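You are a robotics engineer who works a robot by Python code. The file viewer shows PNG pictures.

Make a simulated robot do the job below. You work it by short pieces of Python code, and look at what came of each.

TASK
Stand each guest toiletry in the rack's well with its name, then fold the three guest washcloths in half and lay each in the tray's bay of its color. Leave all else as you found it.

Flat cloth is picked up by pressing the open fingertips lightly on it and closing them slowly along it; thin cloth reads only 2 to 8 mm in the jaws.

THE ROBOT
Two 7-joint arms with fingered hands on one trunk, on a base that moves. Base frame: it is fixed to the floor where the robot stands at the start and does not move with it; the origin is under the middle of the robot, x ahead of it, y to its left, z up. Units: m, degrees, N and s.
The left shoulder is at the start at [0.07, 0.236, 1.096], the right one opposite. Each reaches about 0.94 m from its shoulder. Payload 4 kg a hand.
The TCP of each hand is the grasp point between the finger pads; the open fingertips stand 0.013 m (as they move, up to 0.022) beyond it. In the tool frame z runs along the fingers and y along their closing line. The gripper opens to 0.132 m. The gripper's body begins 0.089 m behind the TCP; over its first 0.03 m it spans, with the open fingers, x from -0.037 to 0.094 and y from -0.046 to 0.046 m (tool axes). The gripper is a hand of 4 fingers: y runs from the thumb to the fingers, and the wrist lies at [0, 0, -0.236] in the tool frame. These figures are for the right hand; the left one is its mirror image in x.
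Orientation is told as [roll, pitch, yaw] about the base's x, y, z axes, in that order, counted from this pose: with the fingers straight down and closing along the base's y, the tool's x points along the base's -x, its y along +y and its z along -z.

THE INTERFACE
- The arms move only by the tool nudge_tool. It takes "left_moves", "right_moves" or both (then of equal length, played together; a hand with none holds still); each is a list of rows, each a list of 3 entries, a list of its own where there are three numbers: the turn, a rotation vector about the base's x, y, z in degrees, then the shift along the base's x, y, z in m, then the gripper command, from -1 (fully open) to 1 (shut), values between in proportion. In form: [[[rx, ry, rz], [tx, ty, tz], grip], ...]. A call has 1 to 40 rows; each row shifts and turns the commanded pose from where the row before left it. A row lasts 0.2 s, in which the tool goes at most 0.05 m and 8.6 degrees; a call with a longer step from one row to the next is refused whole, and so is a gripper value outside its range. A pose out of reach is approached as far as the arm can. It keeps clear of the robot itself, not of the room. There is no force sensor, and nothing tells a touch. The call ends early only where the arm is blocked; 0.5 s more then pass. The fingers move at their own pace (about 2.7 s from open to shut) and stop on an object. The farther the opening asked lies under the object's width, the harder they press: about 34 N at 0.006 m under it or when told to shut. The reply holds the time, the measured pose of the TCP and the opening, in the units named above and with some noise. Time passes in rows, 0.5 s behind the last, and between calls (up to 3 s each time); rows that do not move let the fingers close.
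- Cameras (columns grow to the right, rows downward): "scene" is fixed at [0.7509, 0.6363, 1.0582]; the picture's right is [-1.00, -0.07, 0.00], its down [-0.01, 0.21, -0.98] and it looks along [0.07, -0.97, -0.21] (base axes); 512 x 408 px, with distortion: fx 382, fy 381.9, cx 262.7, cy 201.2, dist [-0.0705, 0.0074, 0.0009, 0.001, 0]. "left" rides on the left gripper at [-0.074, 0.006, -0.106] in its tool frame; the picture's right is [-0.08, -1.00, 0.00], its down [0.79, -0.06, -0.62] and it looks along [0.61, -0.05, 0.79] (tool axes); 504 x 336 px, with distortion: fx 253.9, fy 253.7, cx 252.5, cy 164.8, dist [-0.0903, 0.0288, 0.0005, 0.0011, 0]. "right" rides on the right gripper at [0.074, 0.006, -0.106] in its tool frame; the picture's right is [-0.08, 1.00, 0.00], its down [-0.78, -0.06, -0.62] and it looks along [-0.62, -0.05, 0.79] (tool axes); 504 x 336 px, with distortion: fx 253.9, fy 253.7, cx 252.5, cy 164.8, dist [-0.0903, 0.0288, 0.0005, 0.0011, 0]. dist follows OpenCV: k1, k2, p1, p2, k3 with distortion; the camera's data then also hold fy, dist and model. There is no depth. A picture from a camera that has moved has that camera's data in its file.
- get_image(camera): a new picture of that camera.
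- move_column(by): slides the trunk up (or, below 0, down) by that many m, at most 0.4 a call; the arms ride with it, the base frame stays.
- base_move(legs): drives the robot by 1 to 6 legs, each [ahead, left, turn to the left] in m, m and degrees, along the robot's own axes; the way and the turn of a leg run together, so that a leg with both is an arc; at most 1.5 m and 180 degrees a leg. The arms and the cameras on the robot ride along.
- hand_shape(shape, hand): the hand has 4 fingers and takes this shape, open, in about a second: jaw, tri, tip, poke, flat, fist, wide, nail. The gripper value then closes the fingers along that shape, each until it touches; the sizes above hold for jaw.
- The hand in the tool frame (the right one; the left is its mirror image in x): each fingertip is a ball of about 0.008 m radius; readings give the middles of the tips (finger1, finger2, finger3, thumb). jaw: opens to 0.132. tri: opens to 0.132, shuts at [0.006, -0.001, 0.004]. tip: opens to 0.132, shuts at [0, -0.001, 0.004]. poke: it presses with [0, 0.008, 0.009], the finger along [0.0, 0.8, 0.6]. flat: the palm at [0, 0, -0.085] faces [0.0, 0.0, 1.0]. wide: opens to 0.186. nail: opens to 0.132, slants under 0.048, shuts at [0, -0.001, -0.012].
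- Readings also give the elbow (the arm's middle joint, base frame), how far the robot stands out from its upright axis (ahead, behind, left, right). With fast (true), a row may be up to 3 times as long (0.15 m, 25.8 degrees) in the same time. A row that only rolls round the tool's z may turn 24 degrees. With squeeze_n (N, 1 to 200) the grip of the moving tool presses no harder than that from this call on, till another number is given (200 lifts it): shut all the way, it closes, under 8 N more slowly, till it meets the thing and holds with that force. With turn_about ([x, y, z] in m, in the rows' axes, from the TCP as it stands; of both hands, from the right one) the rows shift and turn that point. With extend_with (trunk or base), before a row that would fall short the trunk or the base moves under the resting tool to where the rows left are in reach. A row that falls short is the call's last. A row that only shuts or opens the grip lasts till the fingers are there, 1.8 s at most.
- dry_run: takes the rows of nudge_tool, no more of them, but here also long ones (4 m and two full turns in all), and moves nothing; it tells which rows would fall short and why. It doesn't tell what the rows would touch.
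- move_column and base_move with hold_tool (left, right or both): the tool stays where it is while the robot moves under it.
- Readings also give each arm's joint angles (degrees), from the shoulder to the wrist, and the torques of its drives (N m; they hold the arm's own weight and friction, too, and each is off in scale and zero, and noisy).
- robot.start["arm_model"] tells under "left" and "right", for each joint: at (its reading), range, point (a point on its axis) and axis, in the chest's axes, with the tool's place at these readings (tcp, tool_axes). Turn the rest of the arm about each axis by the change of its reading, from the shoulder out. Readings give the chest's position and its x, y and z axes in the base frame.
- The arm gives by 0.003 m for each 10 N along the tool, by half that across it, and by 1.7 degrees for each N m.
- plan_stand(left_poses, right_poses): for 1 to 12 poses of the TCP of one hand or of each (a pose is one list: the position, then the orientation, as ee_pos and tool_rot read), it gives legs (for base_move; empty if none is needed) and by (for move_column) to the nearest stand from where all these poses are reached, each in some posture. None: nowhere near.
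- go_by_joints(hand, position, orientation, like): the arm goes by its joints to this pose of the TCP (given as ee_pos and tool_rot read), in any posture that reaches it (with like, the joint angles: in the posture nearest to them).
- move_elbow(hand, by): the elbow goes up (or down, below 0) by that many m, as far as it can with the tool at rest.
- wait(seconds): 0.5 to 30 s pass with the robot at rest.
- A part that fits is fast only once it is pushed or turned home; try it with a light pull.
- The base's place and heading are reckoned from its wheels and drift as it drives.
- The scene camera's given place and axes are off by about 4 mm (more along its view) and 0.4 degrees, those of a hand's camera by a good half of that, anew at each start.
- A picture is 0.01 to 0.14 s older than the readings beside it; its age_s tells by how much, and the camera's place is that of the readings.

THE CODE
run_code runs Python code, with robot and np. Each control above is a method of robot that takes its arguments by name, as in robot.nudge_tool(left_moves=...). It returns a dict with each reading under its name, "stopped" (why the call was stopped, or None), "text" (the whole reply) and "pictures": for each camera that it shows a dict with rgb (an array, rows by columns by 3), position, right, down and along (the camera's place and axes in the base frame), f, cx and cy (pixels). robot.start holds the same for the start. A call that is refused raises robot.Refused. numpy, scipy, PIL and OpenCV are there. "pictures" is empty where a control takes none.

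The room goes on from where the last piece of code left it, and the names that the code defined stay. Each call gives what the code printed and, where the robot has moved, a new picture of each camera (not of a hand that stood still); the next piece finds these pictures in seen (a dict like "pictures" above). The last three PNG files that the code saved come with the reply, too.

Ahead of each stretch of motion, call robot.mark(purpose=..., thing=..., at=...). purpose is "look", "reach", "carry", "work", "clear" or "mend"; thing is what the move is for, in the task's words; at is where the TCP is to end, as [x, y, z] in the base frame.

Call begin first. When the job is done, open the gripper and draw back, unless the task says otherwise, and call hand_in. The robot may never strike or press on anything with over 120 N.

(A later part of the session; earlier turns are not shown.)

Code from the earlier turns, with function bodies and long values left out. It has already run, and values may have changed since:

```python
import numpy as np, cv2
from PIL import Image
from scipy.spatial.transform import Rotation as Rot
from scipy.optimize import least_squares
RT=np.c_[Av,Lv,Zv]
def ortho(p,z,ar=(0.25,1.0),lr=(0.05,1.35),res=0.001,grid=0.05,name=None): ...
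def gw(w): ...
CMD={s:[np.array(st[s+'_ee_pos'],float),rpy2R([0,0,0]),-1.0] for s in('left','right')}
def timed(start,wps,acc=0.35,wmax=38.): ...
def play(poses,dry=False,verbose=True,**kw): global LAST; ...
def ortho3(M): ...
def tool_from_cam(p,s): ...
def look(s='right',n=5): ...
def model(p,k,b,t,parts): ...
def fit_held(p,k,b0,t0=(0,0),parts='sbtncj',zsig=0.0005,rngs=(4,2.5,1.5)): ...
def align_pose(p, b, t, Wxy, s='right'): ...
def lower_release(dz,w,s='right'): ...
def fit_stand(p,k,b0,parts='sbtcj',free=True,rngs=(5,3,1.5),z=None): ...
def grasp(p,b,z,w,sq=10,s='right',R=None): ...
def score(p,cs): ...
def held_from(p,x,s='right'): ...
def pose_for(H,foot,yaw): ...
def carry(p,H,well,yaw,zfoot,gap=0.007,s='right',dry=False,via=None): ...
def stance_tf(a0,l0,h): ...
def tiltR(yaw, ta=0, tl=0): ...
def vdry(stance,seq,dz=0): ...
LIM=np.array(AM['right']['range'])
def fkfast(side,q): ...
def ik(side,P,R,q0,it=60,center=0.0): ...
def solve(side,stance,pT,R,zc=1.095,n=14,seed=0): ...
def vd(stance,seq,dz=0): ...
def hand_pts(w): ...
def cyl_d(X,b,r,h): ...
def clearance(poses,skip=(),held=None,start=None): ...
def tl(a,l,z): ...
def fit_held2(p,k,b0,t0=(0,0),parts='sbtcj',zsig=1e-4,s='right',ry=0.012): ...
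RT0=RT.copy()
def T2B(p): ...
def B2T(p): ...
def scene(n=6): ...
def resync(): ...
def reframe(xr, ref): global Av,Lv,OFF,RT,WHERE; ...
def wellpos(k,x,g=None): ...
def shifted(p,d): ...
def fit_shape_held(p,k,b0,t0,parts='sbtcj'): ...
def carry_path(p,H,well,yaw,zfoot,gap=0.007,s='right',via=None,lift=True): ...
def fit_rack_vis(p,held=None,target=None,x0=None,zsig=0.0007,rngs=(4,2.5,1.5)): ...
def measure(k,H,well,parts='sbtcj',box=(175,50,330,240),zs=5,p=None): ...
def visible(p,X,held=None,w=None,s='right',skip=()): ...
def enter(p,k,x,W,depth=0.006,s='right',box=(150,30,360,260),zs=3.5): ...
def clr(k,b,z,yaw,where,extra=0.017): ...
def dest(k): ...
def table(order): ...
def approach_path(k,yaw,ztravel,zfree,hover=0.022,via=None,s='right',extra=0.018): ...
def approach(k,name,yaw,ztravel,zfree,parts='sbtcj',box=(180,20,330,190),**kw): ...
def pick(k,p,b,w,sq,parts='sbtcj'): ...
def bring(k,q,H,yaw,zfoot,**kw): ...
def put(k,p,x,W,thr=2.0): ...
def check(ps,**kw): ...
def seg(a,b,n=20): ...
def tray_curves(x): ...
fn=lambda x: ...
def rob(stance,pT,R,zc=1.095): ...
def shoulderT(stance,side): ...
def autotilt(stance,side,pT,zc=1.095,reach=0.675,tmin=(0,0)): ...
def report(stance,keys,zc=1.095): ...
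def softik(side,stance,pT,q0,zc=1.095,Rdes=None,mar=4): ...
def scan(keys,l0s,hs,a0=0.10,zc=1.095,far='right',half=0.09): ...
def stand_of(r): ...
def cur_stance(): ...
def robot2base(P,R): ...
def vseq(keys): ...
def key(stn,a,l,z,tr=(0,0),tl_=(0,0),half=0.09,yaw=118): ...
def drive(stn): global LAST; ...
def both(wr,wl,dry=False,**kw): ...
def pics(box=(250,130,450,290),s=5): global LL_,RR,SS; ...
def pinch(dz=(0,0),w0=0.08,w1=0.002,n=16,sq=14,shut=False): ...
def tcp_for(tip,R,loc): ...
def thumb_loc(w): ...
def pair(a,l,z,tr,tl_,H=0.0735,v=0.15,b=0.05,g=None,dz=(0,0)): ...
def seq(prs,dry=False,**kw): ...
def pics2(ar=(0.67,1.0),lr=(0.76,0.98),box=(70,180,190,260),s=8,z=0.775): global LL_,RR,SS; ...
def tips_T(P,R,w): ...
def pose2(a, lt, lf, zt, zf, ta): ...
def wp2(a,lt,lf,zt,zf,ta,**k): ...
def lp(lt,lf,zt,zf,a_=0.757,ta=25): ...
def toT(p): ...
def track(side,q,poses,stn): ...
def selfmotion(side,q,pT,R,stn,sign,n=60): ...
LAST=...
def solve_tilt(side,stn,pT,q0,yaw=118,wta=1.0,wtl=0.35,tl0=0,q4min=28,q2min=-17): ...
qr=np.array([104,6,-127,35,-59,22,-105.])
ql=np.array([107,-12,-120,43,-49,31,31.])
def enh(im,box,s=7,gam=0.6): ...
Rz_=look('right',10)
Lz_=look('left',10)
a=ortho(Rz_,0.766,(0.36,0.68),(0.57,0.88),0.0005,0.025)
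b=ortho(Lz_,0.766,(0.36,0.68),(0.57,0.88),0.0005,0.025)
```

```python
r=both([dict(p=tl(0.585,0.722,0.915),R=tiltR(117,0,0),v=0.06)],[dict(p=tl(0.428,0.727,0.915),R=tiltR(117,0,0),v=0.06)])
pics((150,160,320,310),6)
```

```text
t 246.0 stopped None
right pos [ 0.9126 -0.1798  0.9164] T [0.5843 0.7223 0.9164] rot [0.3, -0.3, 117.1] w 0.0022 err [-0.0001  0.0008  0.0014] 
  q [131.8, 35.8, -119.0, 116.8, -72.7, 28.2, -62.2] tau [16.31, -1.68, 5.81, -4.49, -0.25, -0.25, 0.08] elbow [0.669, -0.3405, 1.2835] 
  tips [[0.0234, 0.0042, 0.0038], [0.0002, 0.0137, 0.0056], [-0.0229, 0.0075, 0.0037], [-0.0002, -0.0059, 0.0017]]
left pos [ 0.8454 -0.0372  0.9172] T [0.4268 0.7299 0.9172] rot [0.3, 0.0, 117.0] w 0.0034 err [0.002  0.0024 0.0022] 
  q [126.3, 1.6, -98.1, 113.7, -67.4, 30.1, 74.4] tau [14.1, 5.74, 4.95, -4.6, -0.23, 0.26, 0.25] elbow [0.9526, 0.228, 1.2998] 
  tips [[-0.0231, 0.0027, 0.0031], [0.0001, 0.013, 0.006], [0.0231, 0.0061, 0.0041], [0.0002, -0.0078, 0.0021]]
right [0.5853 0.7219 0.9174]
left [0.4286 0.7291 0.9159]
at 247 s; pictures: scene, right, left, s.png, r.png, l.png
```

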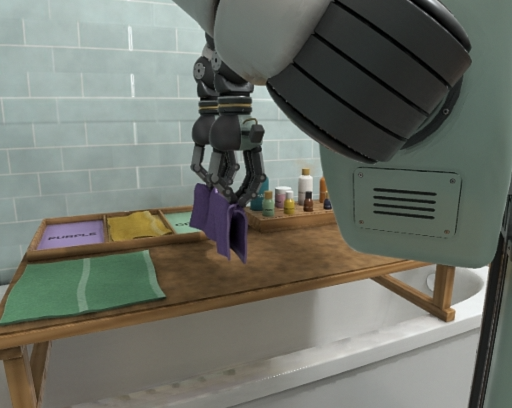

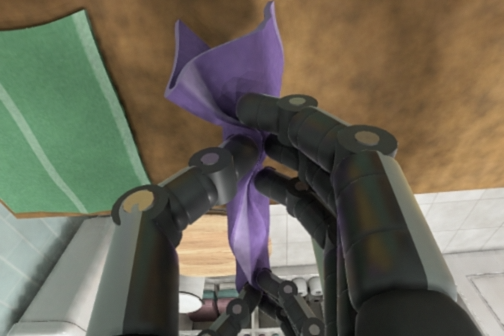

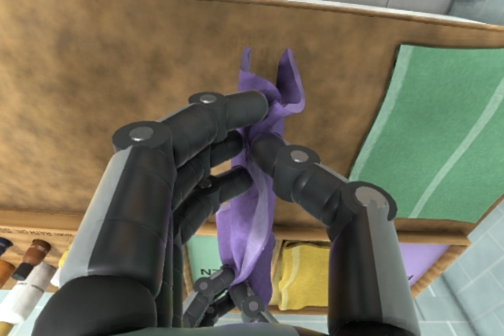

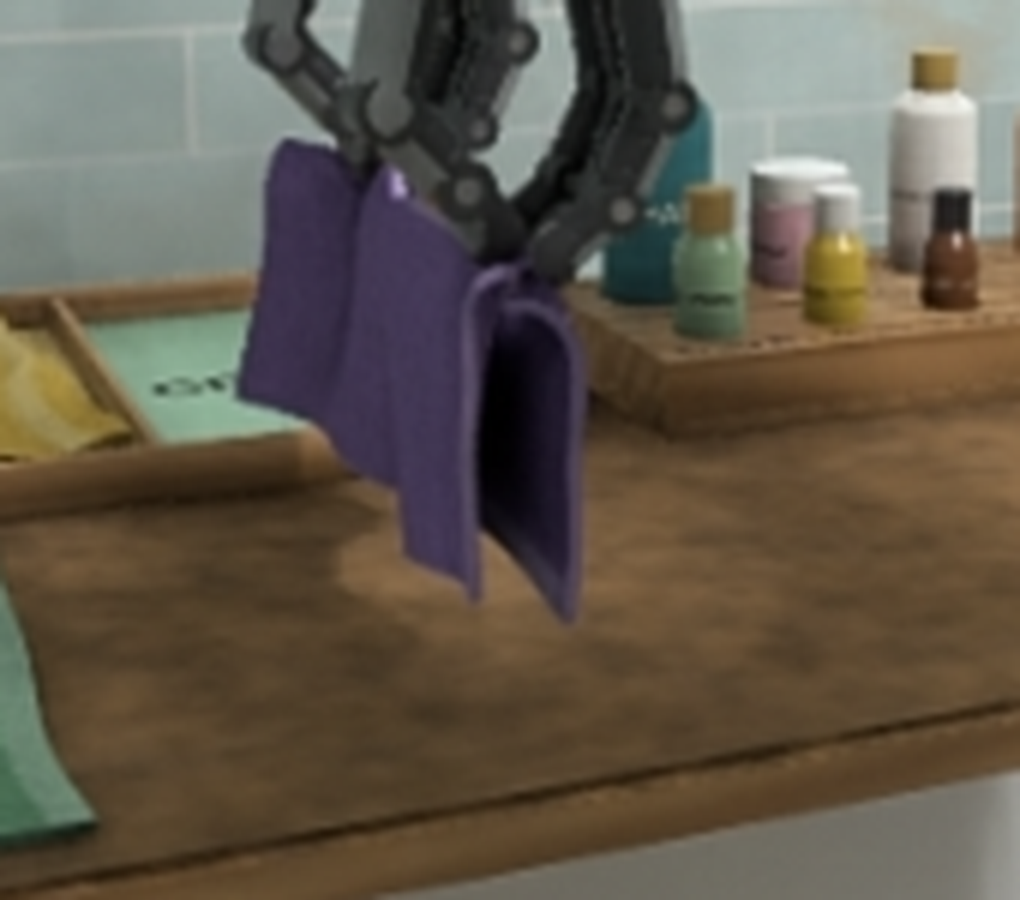

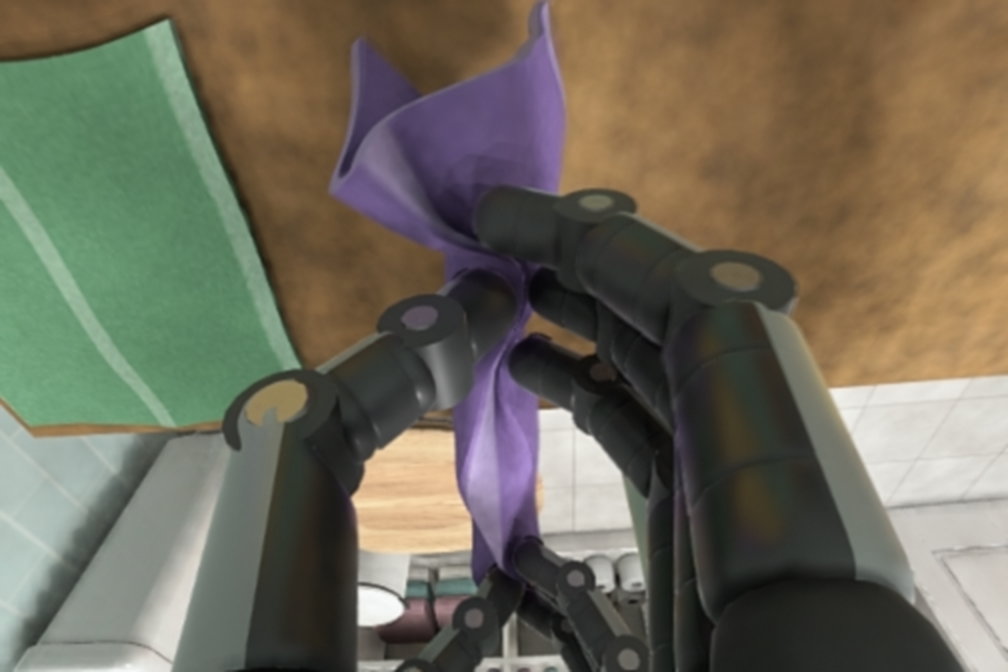

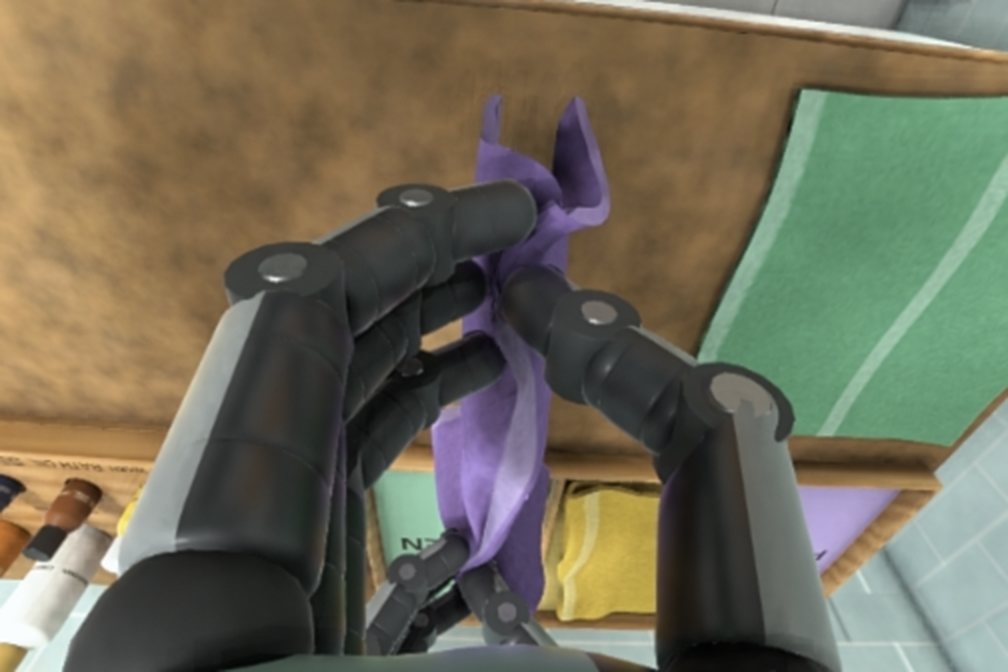

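```python
def W(a,l,z,ta,tl_,yaw=118,**k): return dict(p=tl(a,l,z),R=tiltR(yaw,ta,tl_),**k)
KR=[W(0.68,0.93,0.935,4,20,112,v=0.14,b=0.08),W(0.81,1.045,0.935,11,43,108,v=0.12,b=0.04),W(0.874,1.068,0.905,17,51,107,v=0.08)]
KL=[W(0.527,0.95,0.932,4,8,112,v=0.14,b=0.08),W(0.661,1.08,0.928,18,20,108,v=0.12,b=0.04),W(0.725,1.103,0.90,25,26,107,v=0.08)]
LR=[W(0.878,1.06,0.875,16,49,109,v=0.05,b=0.01),W(0.884,1.022,0.835,13,43,114,v=0.05,b=0.02),W(0.888,0.982,0.808,11,36,118,v=0.05)]
LLw=[W(0.729,1.09,0.868,25,23,109,v=0.05,b=0.01),W(0.733,1.035,0.828,23,13,114,v=0.05,b=0.02),W(0.734,0.982,0.798,22,4,118,v=0.05)]
def sync(wr,wl,n=None,start=None):
    # same path parameter for both hands
    st=start or CMD
    tR,SR,XR,slR,GR=timed(st['right'],wr); tL,SL,XL,slL,GL=timed(st['left'],wl)
    u=np.linspace(0,len(wr),800); t=np.r_[0,np.cumsum(np.maximum(np.diff(np.interp(u,SR,tR)),np.diff(np.interp(u,SL,tL))))]
    n=n or int(np.ceil(t[-1]/0.2)); uu=np.interp(np.linspace(0,t[-1],n+1)[1:],t,u); out={}
    for s,(S,X,sl,G) in(('right',(SR,XR,slR,GR)),('left',(SL,XL,slL,GL))):
        Xs=np.array([np.interp(uu,S,X[:,k]) for k in range(3)]).T; Rs=sl(np.clip(uu,0,len(wr))).as_matrix()
        Gs=G[np.minimum(np.searchsorted(S,uu-1e-9),len(G)-1)]
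        out[s]=[[Xs[i],Rs[i],float(Gs[i])] for i in range(n)]
    return out
ps=sync(KR+LR,KL+LLw,n=40); print([round(float(np.linalg.norm(a[0]-b[0])),3) for a,b in zip(ps['right'],ps['left'])])
r=play(ps,dry=True)
stn=cur_stance()
def wristdist(side,P,R):
    Pr,Rr=rob(stn,B2T(P),RT0@RT.T@R); return np.linalg.norm(Pr-Rr[:,2]*0.236-[0.066,0.236*(1 if side=='left' else -1),0])
print('ref flip',wristdist('right',tl(0.9035,0.866,0.832),tiltR(118,24,-4)),'ok',wristdist('right',tl(0.9015,0.925,0.885),tiltR(118,23,15)),wristdist('right',tl(0.9035,0.958,0.862),tiltR(118,26,24)),wristdist('left',tl(0.7565,0.958,0.862),tiltR(118,26,0)))
print([round(wristdist('right',w['p'],w['R']),3) for w in KR+LR],[round(wristdist('left',w['p'],w['R']),3) for w in KL+LLw])
def tray_clear(P,R,w,side='right'):
    hp=hand_pts(w).copy()
    if side=='left': hp[:,0]*=-1
    X=np.array([B2T(x) for x in P+hp[:,:3]@R.T]); d=[X[:,2]-0.767]
    for lc,hw in((0.622,0.007),(0.788,0.003),(0.947,0.003),(1.113,0.007)):
        d.append(np.hypot(np.maximum(np.abs(X[:,1]-lc)-hw,0),np.maximum(X[:,2]-0.784,0)))
    for ac in(0.684,0.977): d.append(np.hypot(np.maximum(np.abs(X[:,0]-ac)-0.007,0),np.maximum(X[:,2]-0.784,0)))
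    d=np.array(d)-hp[:,3]; return round(float(d[0].min()),4),round(float(d[1:].min()),4)
for w in(0.003,0.02,0.035): print(w,tray_clear(LR[-1]['p'],LR[-1]['R'],w),tray_clear(LLw[-1]['p'],LLw[-1]['R'],w,'left'))
```

```text
[0.157, 0.157, 0.156, 0.156, 0.156, 0.155, 0.155, 0.155, 0.155, 0.155, 0.154, 0.154, 0.154, 0.154, 0.153, 0.153, 0.153, 0.153, 0.153, 0.153, 0.153, 0.153, 0.153, 0.153, 0.152, 0.152, 0.152, 0.152, 0.152, 0.152, 0.152, 0.152, 0.152, 0.152, 0.152, 0.153, 0.153, 0.153, 0.154, 0.154]
40 rows: every row is in reach
left fingertips at the last pose, as now bent (base frame): [[1.2, -0.171, 0.787], [1.202, -0.195, 0.792], [1.217, -0.21, 0.803], [1.219, -0.184, 0.797]]
right fingertips at the last pose, as now bent (base frame): [[1.293, -0.348, 0.808], [1.278, -0.331, 0.796], [1.272, -0.308, 0.796], [1.289, -0.323, 0.81]]
ref flip 0.6723197067122 ok 0.6653630361489965 0.6641914335757553 0.6683589179793265
[np.float64(0.552), np.float64(0.652), np.float64(0.693), np.float64(0.696), np.float64(0.693), np.float64(0.688)] [np.float64(0.525), np.float64(0.625), np.float64(0.664), np.float64(0.666), np.float64(0.668), np.float64(0.668)]
0.003 (0.0184, 0.0122) (0.0077, 0.01)
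0.02 (0.0135, 0.0058) (0.0071, 0.0028)
0.035 (0.0091, -0.0005) (0.0066, -0.0032)
at 247 s; pictures: scene
```

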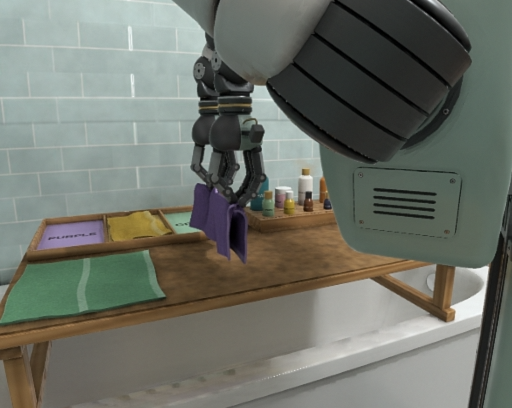

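```python
def chest():
    C=np.array(LAST['chest position']); A=ortho3(np.array(LAST['chest axes'])); return C,A
C,A=chest()
for s in('right','left'):
    p,R_,_,_=fkfast(s,np.array(LAST[s+'_joint angles']))
    print(s,(C+A@p-LAST[s+'_ee_pos']).round(4),(C+A.T@p-LAST[s+'_ee_pos']).round(4))
def margin(side,P,R,q0,A_):
    Pc=A_.T@(P-C); Rc_=A_.T@R
    def f(q):
        p,r_,_,_=fkfast(side,q); return np.r_[(p-Pc)*1000,Rot.from_matrix(r_@Rc_.T).as_rotvec()*300,(q[2]+125)*0.002,(q[4]+50)*0.001]
    s=least_squares(f,q0,bounds=(LIM[:,0],LIM[:,1]),x_scale=20,max_nfev=100); return s.x.round(0),round(float(np.linalg.norm(s.fun[:6])),1)
A_=A if np.linalg.norm(C+A@p-LAST['left_ee_pos'])<np.linalg.norm(C+A.T@p-LAST['left_ee_pos']) else A.T
print('flip',margin('right',tl(0.9035,0.866,0.832),tiltR(118,24,-4),qr,A_))
print('short7',margin('right',tl(0.9015,0.925,0.885),tiltR(118,22,10),qr,A_))
print('ok',margin('right',tl(0.9015,0.925,0.885),tiltR(118,23,15),qr,A_),margin('right',tl(0.9035,0.845,0.795),tiltR(118,20,1),qr,A_))
for w in KR+LR: print(margin('right',w['p'],w['R'],qr,A_))
for w in KL+LLw: print(margin('left',w['p'],w['R'],ql,A_))
```

```text
right [0.1312 0.3468 0.0062] [-0.0023  0.0032  0.003 ]
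left [0.0512 0.26   0.0038] [-0.003   0.0027  0.0016]
flip (array([  96.,   -3., -147.,   18.,  -66.,   32., -108.]), 7.1)
short7 (array([ 101.,   -2., -147.,   18.,  -55.,   40., -100.]), 3.6)
ok (array([ 103.,    6., -129.,   29.,  -58.,   24., -105.]), 0.0) (array([  95.,    5., -129.,   22.,  -67.,   20., -114.]), 0.0)
(array([ 119.,   22., -116.,   81.,  -60.,   21.,  -70.]), 0.0)
(array([ 104.,   17., -112.,   50.,  -38.,   20.,  -81.]), 0.0)
(array([  95.,   10., -118.,   29.,  -22.,   28.,  -81.]), 0.0)
(array([  92.,    8., -118.,   24.,  -23.,   30.,  -84.]), 0.0)
(array([  91.,   10., -118.,   25.,  -29.,   31.,  -94.]), 0.0)
(array([  91.,   12., -119.,   26.,  -36.,   31., -102.]), 0.0)
(array([ 133.,    2., -128.,   90.,  -58.,   35.,   38.]), 0.0)
(array([ 116.,   -3., -127.,   55.,  -62.,   19.,   12.]), 0.0)
(array([ 105.,  -12., -126.,   33.,  -59.,   13.,    2.]), 0.0)
(array([ 102.,  -12., -126.,   33.,  -57.,   13.,    6.]), 0.0)
(array([ 100.,  -13., -126.,   34.,  -54.,   19.,   14.]), 0.0)
(array([  98.,  -13., -125.,   37.,  -50.,   24.,   23.]), 0.0)
at 247 s; pictures: none, as the robot has not moved
```

```python
robot.mark(purpose='carry',thing='purple washcloth',at=[float(x) for x in tl(0.888,0.982,0.808)])
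KR[-1]=W(0.874,1.068,0.905,19,51,107,v=0.08)
ps=sync(KR,KL); print(len(ps['right']))
r=play(ps)
pics((0,130,160,270),6)
```

```text
23
t 252.5 stopped None
right pos [ 1.3533 -0.2745  0.9056] T [0.8747 1.067  0.9056] rot [-52.1, 3.6, 105.4] w 0.0 err [-0.0006 -0.0011  0.0006] 
  q [97.2, 13.3, -116.9, 37.0, -22.7, 22.2, -80.6] tau [27.58, 1.53, 4.37, -3.78, 1.69, -0.23, 0.05] elbow [0.8195, -0.2582, 1.1226] 
  tips [[0.0239, -0.0002, 0.0018], [-0.0004, 0.0112, 0.006], [-0.0229, -0.0011, 0.0022], [-0.0002, 0.0009, 0.0003]]
left pos [ 1.3154 -0.1233  0.9   ] T [0.7234 1.1045 0.9   ] rot [-29.5, 17.6, 102.5] w 0.0002 err [0.0006 0.0021 0.    ] 
  q [107.3, -9.3, -126.0, 39.1, -58.4, 11.4, 5.3] tau [24.92, 3.24, 1.62, -6.32, 0.5, -0.74, 0.27] elbow [0.9745, 0.1574, 1.1781] 
  tips [[-0.0237, 0.0011, 0.0015], [-0.0002, 0.0128, 0.0073], [0.0229, 0.0021, 0.0008], [-0.0004, -0.0052, 0.0011]]
right [0.874  1.0667 0.9048]
left [0.7254 1.1037 0.8994]
at 253 s; pictures: scene, right, left, s.png, r.png, l.png
```

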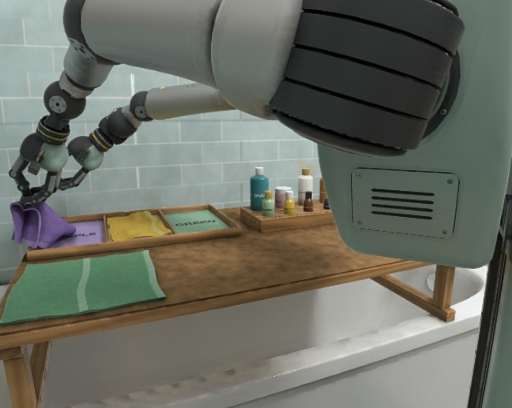

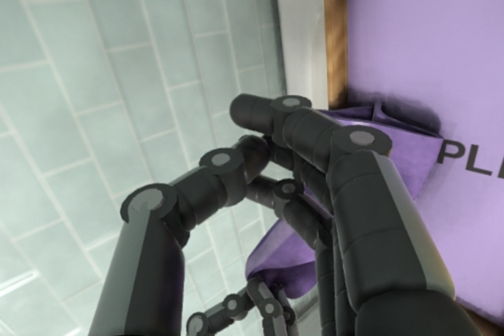

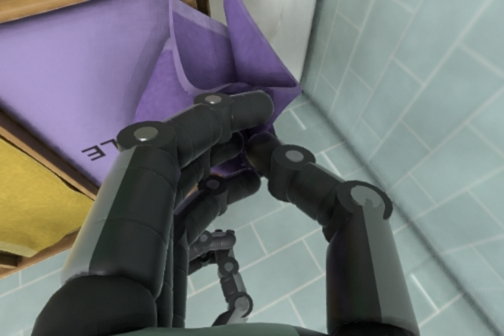

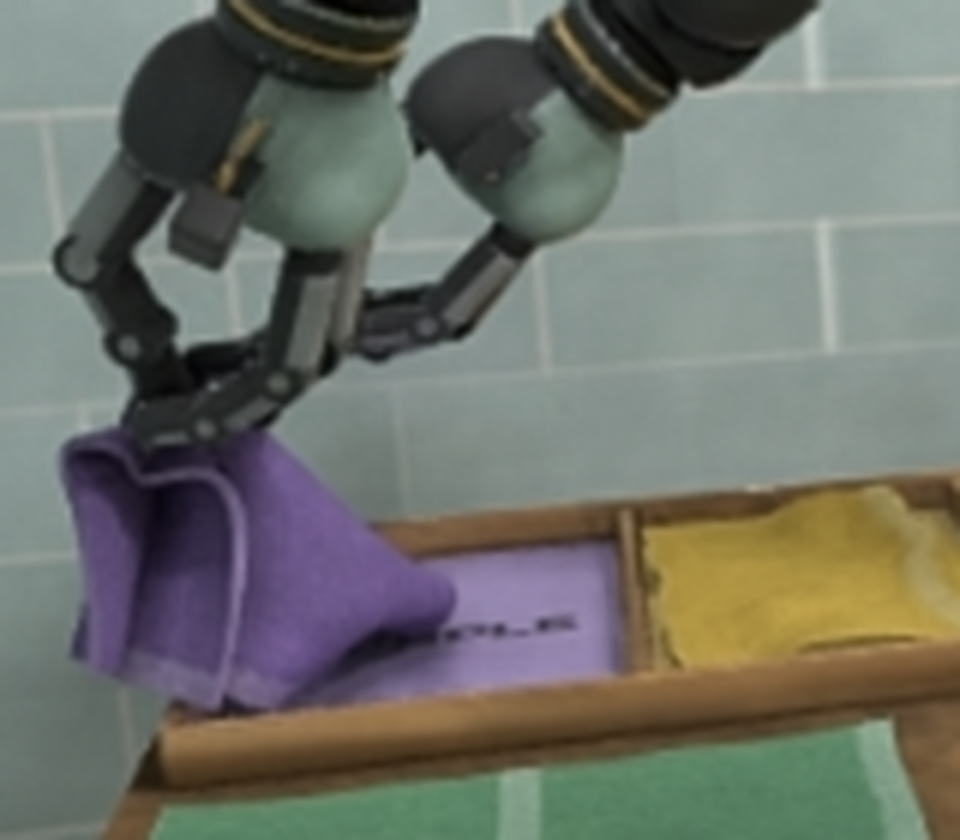

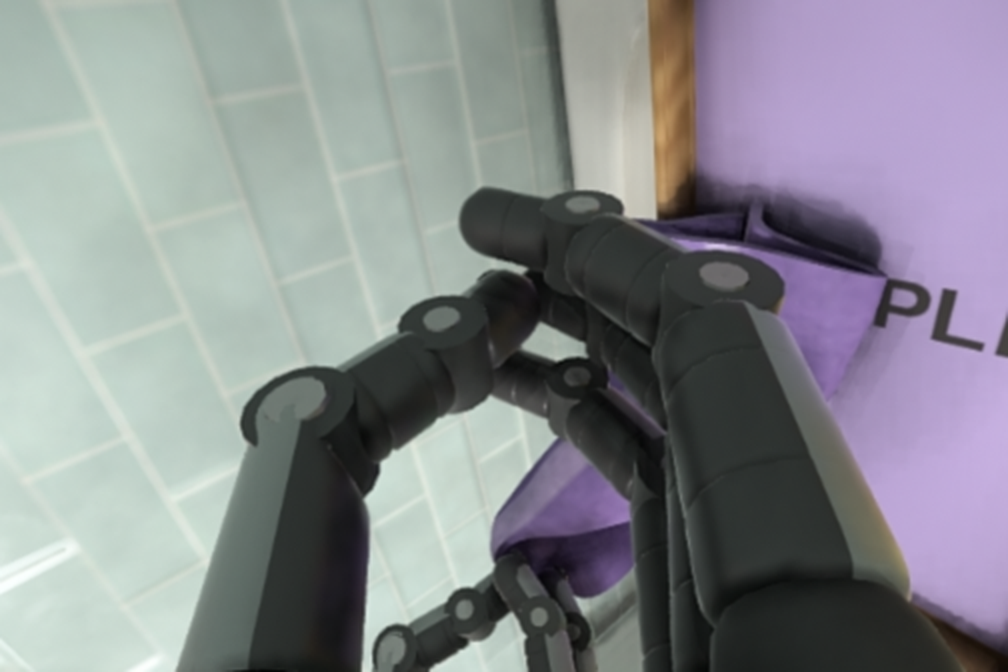

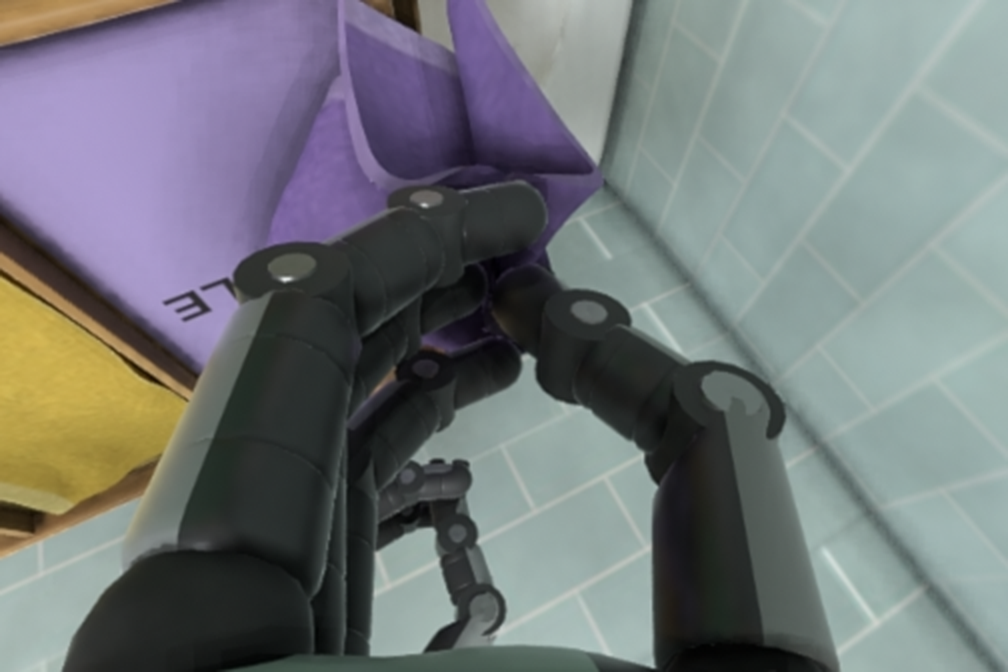

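```python
robot.mark(purpose='mend',thing='purple washcloth',at=[float(x) for x in tl(0.675,1.0,0.82)])
wl=[W(0.705,1.055,0.875,23,20,110,v=0.09,b=0.02),W(0.675,0.995,0.82,18,10,116,v=0.07)]
wr=[W(0.87,1.04,0.90,17,45,112,v=0.09,b=0.02,g=gw(0.04)),W(0.865,1.02,0.88,14,38,118,v=0.07,g=gw(0.04))]
r=play(sync(wr,wl))
pics2((0.60,1.0),(0.92,1.16),(0,160,160,290),6)
```

```text
t 255.7 stopped None
right pos [ 1.3069 -0.2879  0.8807] T [0.8648 1.0197 0.8807] rot [-38.0, 11.2, 114.1] w 0.0403 err [-0.0004  0.      0.0007] 
  q [102.6, 13.0, -126.1, 41.6, -31.1, 26.7, -87.8] tau [26.93, 1.25, 3.95, -5.12, 1.29, -0.14, 0.04] elbow [0.8206, -0.2579, 1.1517] 
  tips [[0.0235, 0.0286, 0.0056], [0.0002, 0.0283, 0.005], [-0.0229, 0.0285, 0.005], [-0.0001, -0.0308, 0.0033]]
left pos [ 1.1948 -0.1293  0.8197] T [0.6721 0.9952 0.8197] rot [-10.2, 17.4, 114.5] w 0.0 err [-0.0012  0.0026 -0.0003] 
  q [103.2, -1.0, -112.9, 59.4, -63.1, 7.3, 22.0] tau [22.82, 2.19, 5.27, -4.04, 0.39, -0.43, 0.26] elbow [1.0008, 0.1968, 1.161] 
  tips [[-0.0232, -0.0002, 0.0018], [-0.0001, 0.0137, 0.009], [0.0234, -0.0005, 0.0021], [-0.0003, -0.0032, 0.0011]]
right [0.8658 1.0204 0.8821]
left [0.6727 0.9964 0.8187]
at 256 s; pictures: scene, right, left, o.png, s.png, h.png
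```

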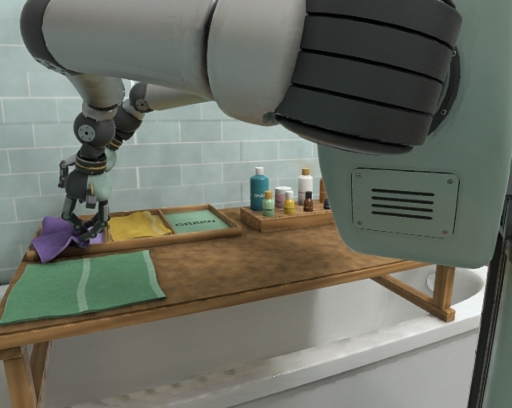

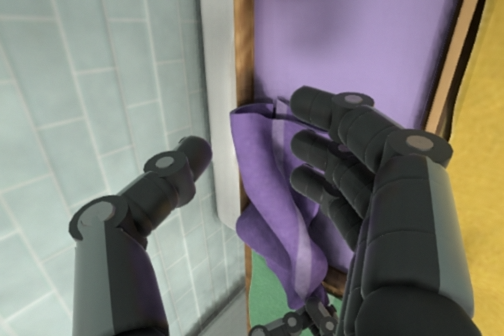

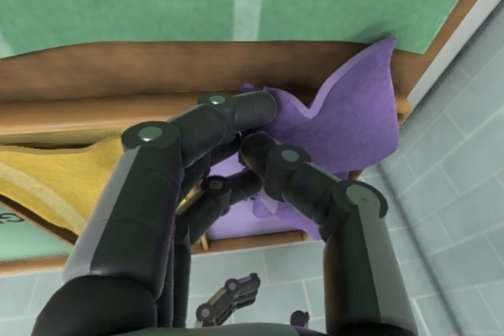

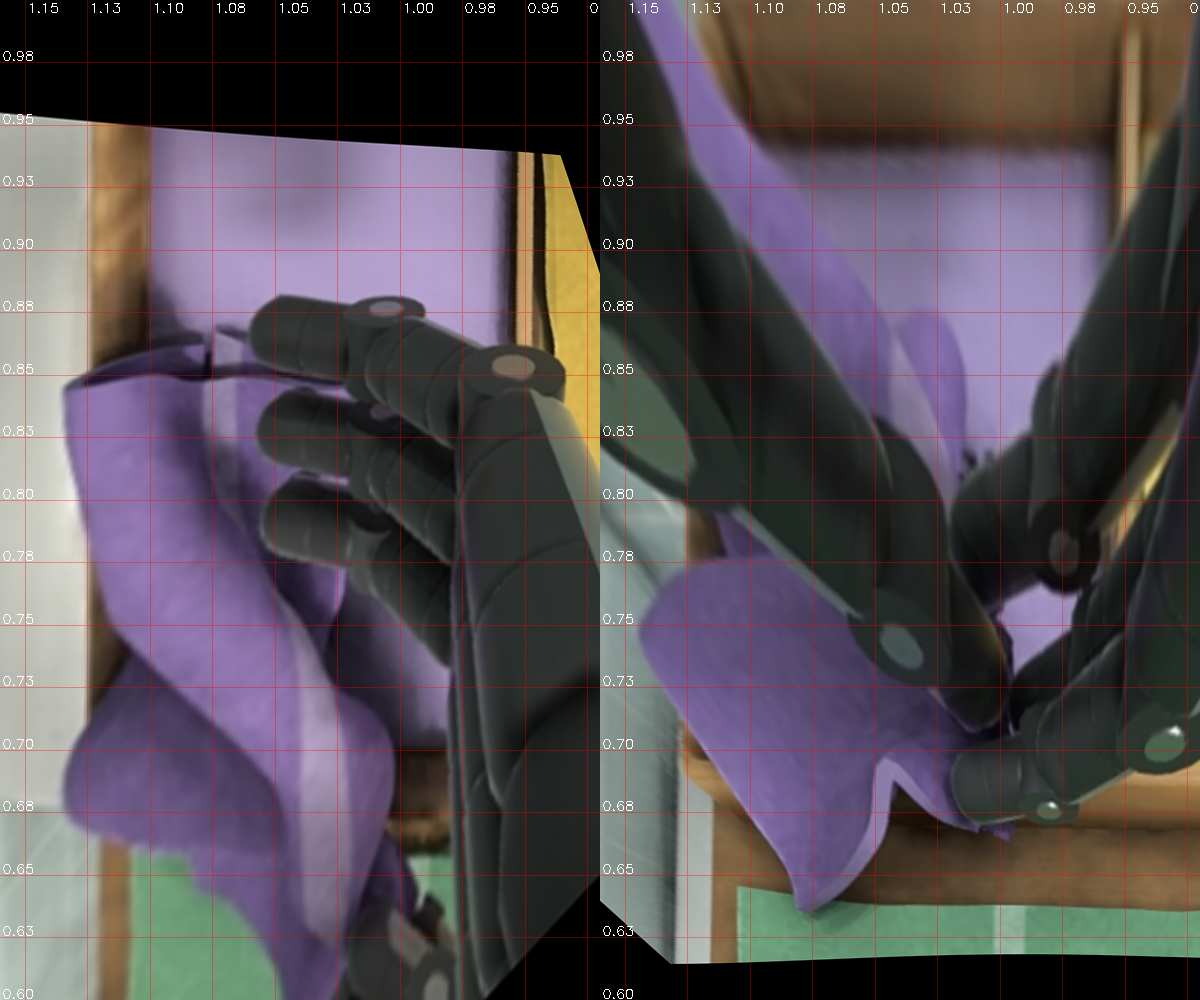

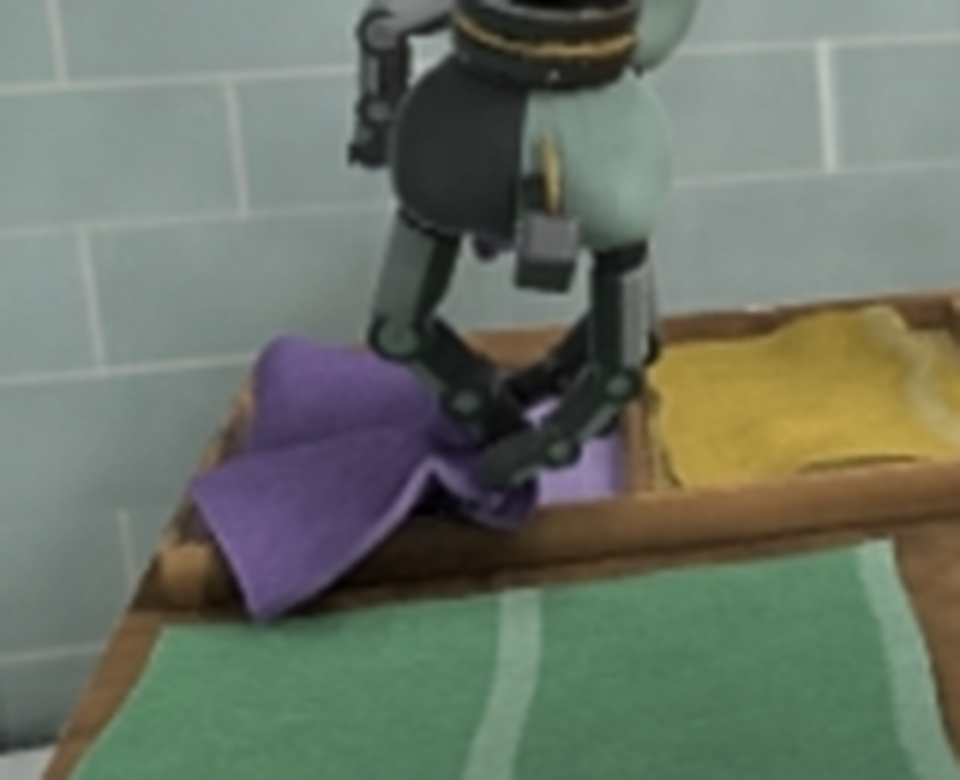

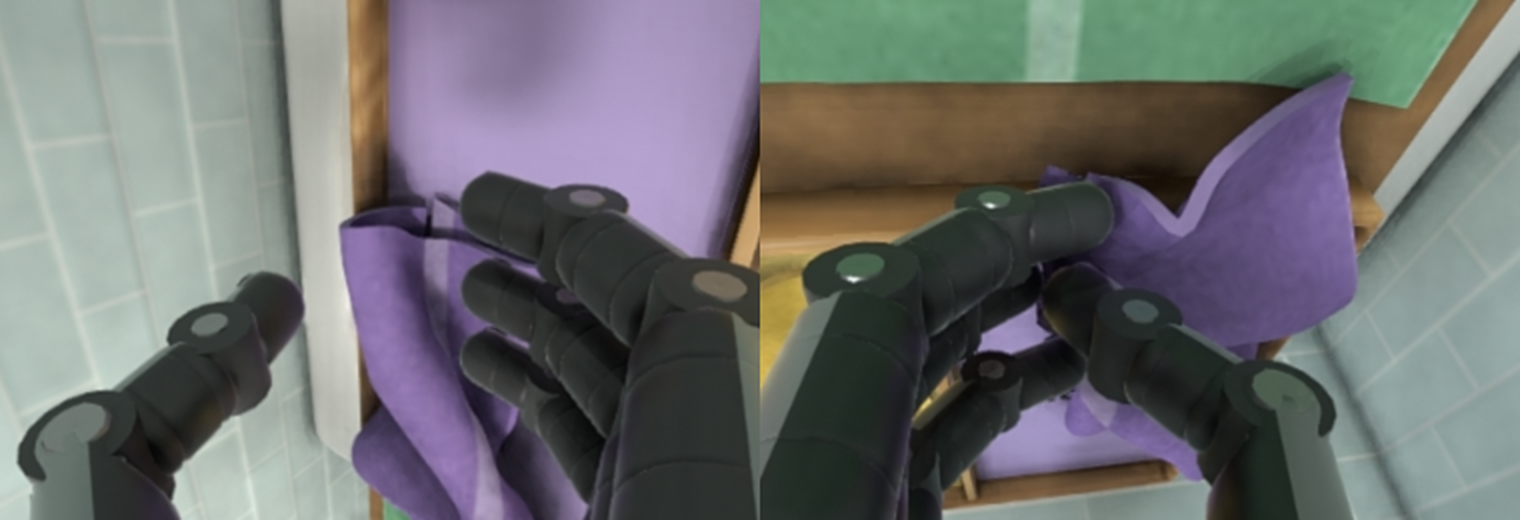

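```python
R21=look('right',8);L21=look('left',8);S21=scene(6)
def enh(im,box,s=7,gam=0.7):
    x=im[box[1]:box[3],box[0]:box[2]].astype(float)/255; x=(x/np.percentile(x,99.5)).clip(0,1)**gam
    return cv2.resize((x*255).astype(np.uint8),None,fx=s,fy=s,interpolation=cv2.INTER_CUBIC)
Image.fromarray(enh(R21['rgb'],(200,80,380,336),4)).save('r.png')
Image.fromarray(enh(L21['rgb'],(200,20,420,260),4)).save('l.png')
Image.fromarray(enh(S21['rgb'],(15,195,125,275),9)).save('s.png')
```

```text
at 256 s; pictures: r.png, l.png, s.png
```

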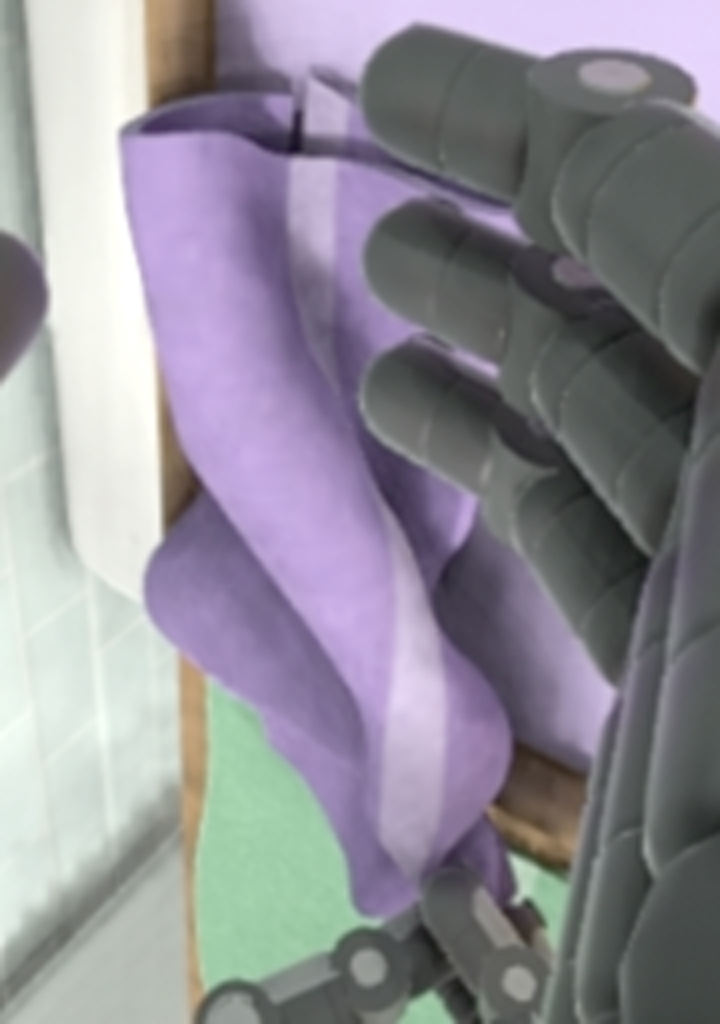

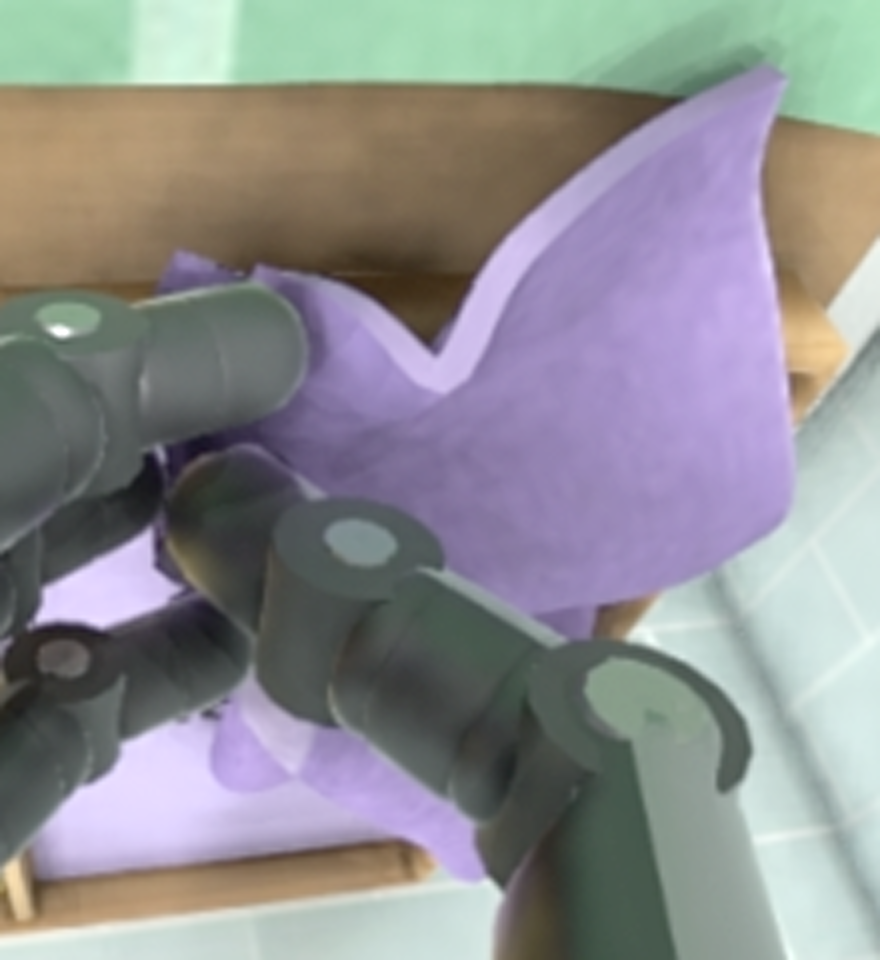

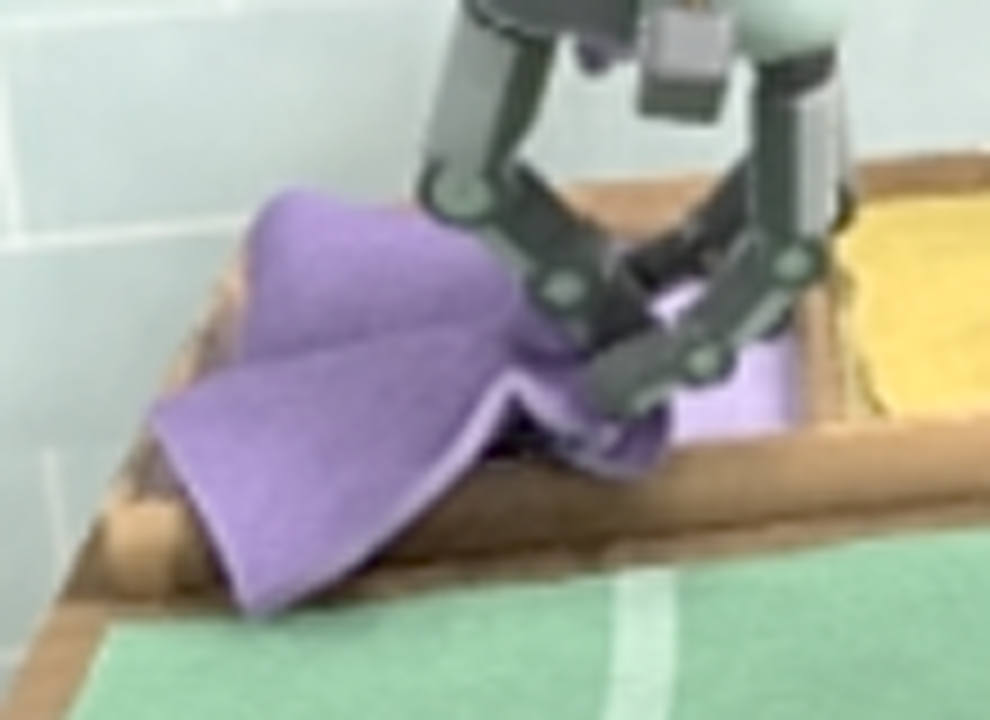

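```python
wl=[W(0.668,1.06,0.895,18,10,118,v=0.06)]
wr=[W(0.87,1.03,0.885,16,40,118,v=0.06)]
r=play(sync(wr,wl))
def pics3(rb=(200,60,420,336),lb=(160,0,400,260),sb=(5,170,125,275)):
    global RR,LL_,SS
    RR=look('right',4);LL_=look('left',4);SS=scene(3)
    for sd,p in(('right',RR),('left',LL_)): print(sd,B2T(tool_from_cam(p,sd)[0]))
    Image.fromarray(enh(RR['rgb'],rb,4)).save('r.png');Image.fromarray(enh(LL_['rgb'],lb,4)).save('l.png');Image.fromarray(enh(SS['rgb'],sb,8)).save('s.png')
pics3()
```

```text
t 257.9 stopped None
right pos [ 1.3187 -0.2869  0.8863] T [0.8694 1.0306 0.8863] rot [-39.9, 12.4, 113.7] w 0.0403 err [0.0003 0.0008 0.0013] 
  q [101.9, 12.4, -125.7, 40.2, -29.5, 25.5, -88.0] tau [27.18, 0.76, 3.82, -5.29, 1.36, -0.24, 0.03] elbow [0.8227, -0.2563, 1.1466] 
  tips [[0.0235, 0.0286, 0.0056], [0.0002, 0.0283, 0.005], [-0.0229, 0.0285, 0.005], [-0.0001, -0.0308, 0.0033]]
left pos [ 1.2519 -0.0931  0.8966] T [0.667  1.0626 0.8966] rot [-10.0, 17.6, 116.5] w 0.0 err [0.0018 0.0021 0.0016] 
  q [108.8, 0.9, -113.4, 50.6, -67.5, 16.1, 13.6] tau [24.22, 2.38, 3.82, -5.34, 0.5, -0.44, 0.32] elbow [0.998, 0.2066, 1.1974] 
  tips [[-0.0228, -0.0019, 0.002], [-0.0001, 0.0137, 0.009], [0.0228, -0.0016, 0.002], [-0.0003, -0.0011, 0.0009]]
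right [0.8694 1.0301 0.8867]
left [0.6687 1.0619 0.8966]
at 258 s; pictures: scene, right, left, r.png, l.png, s.png
```

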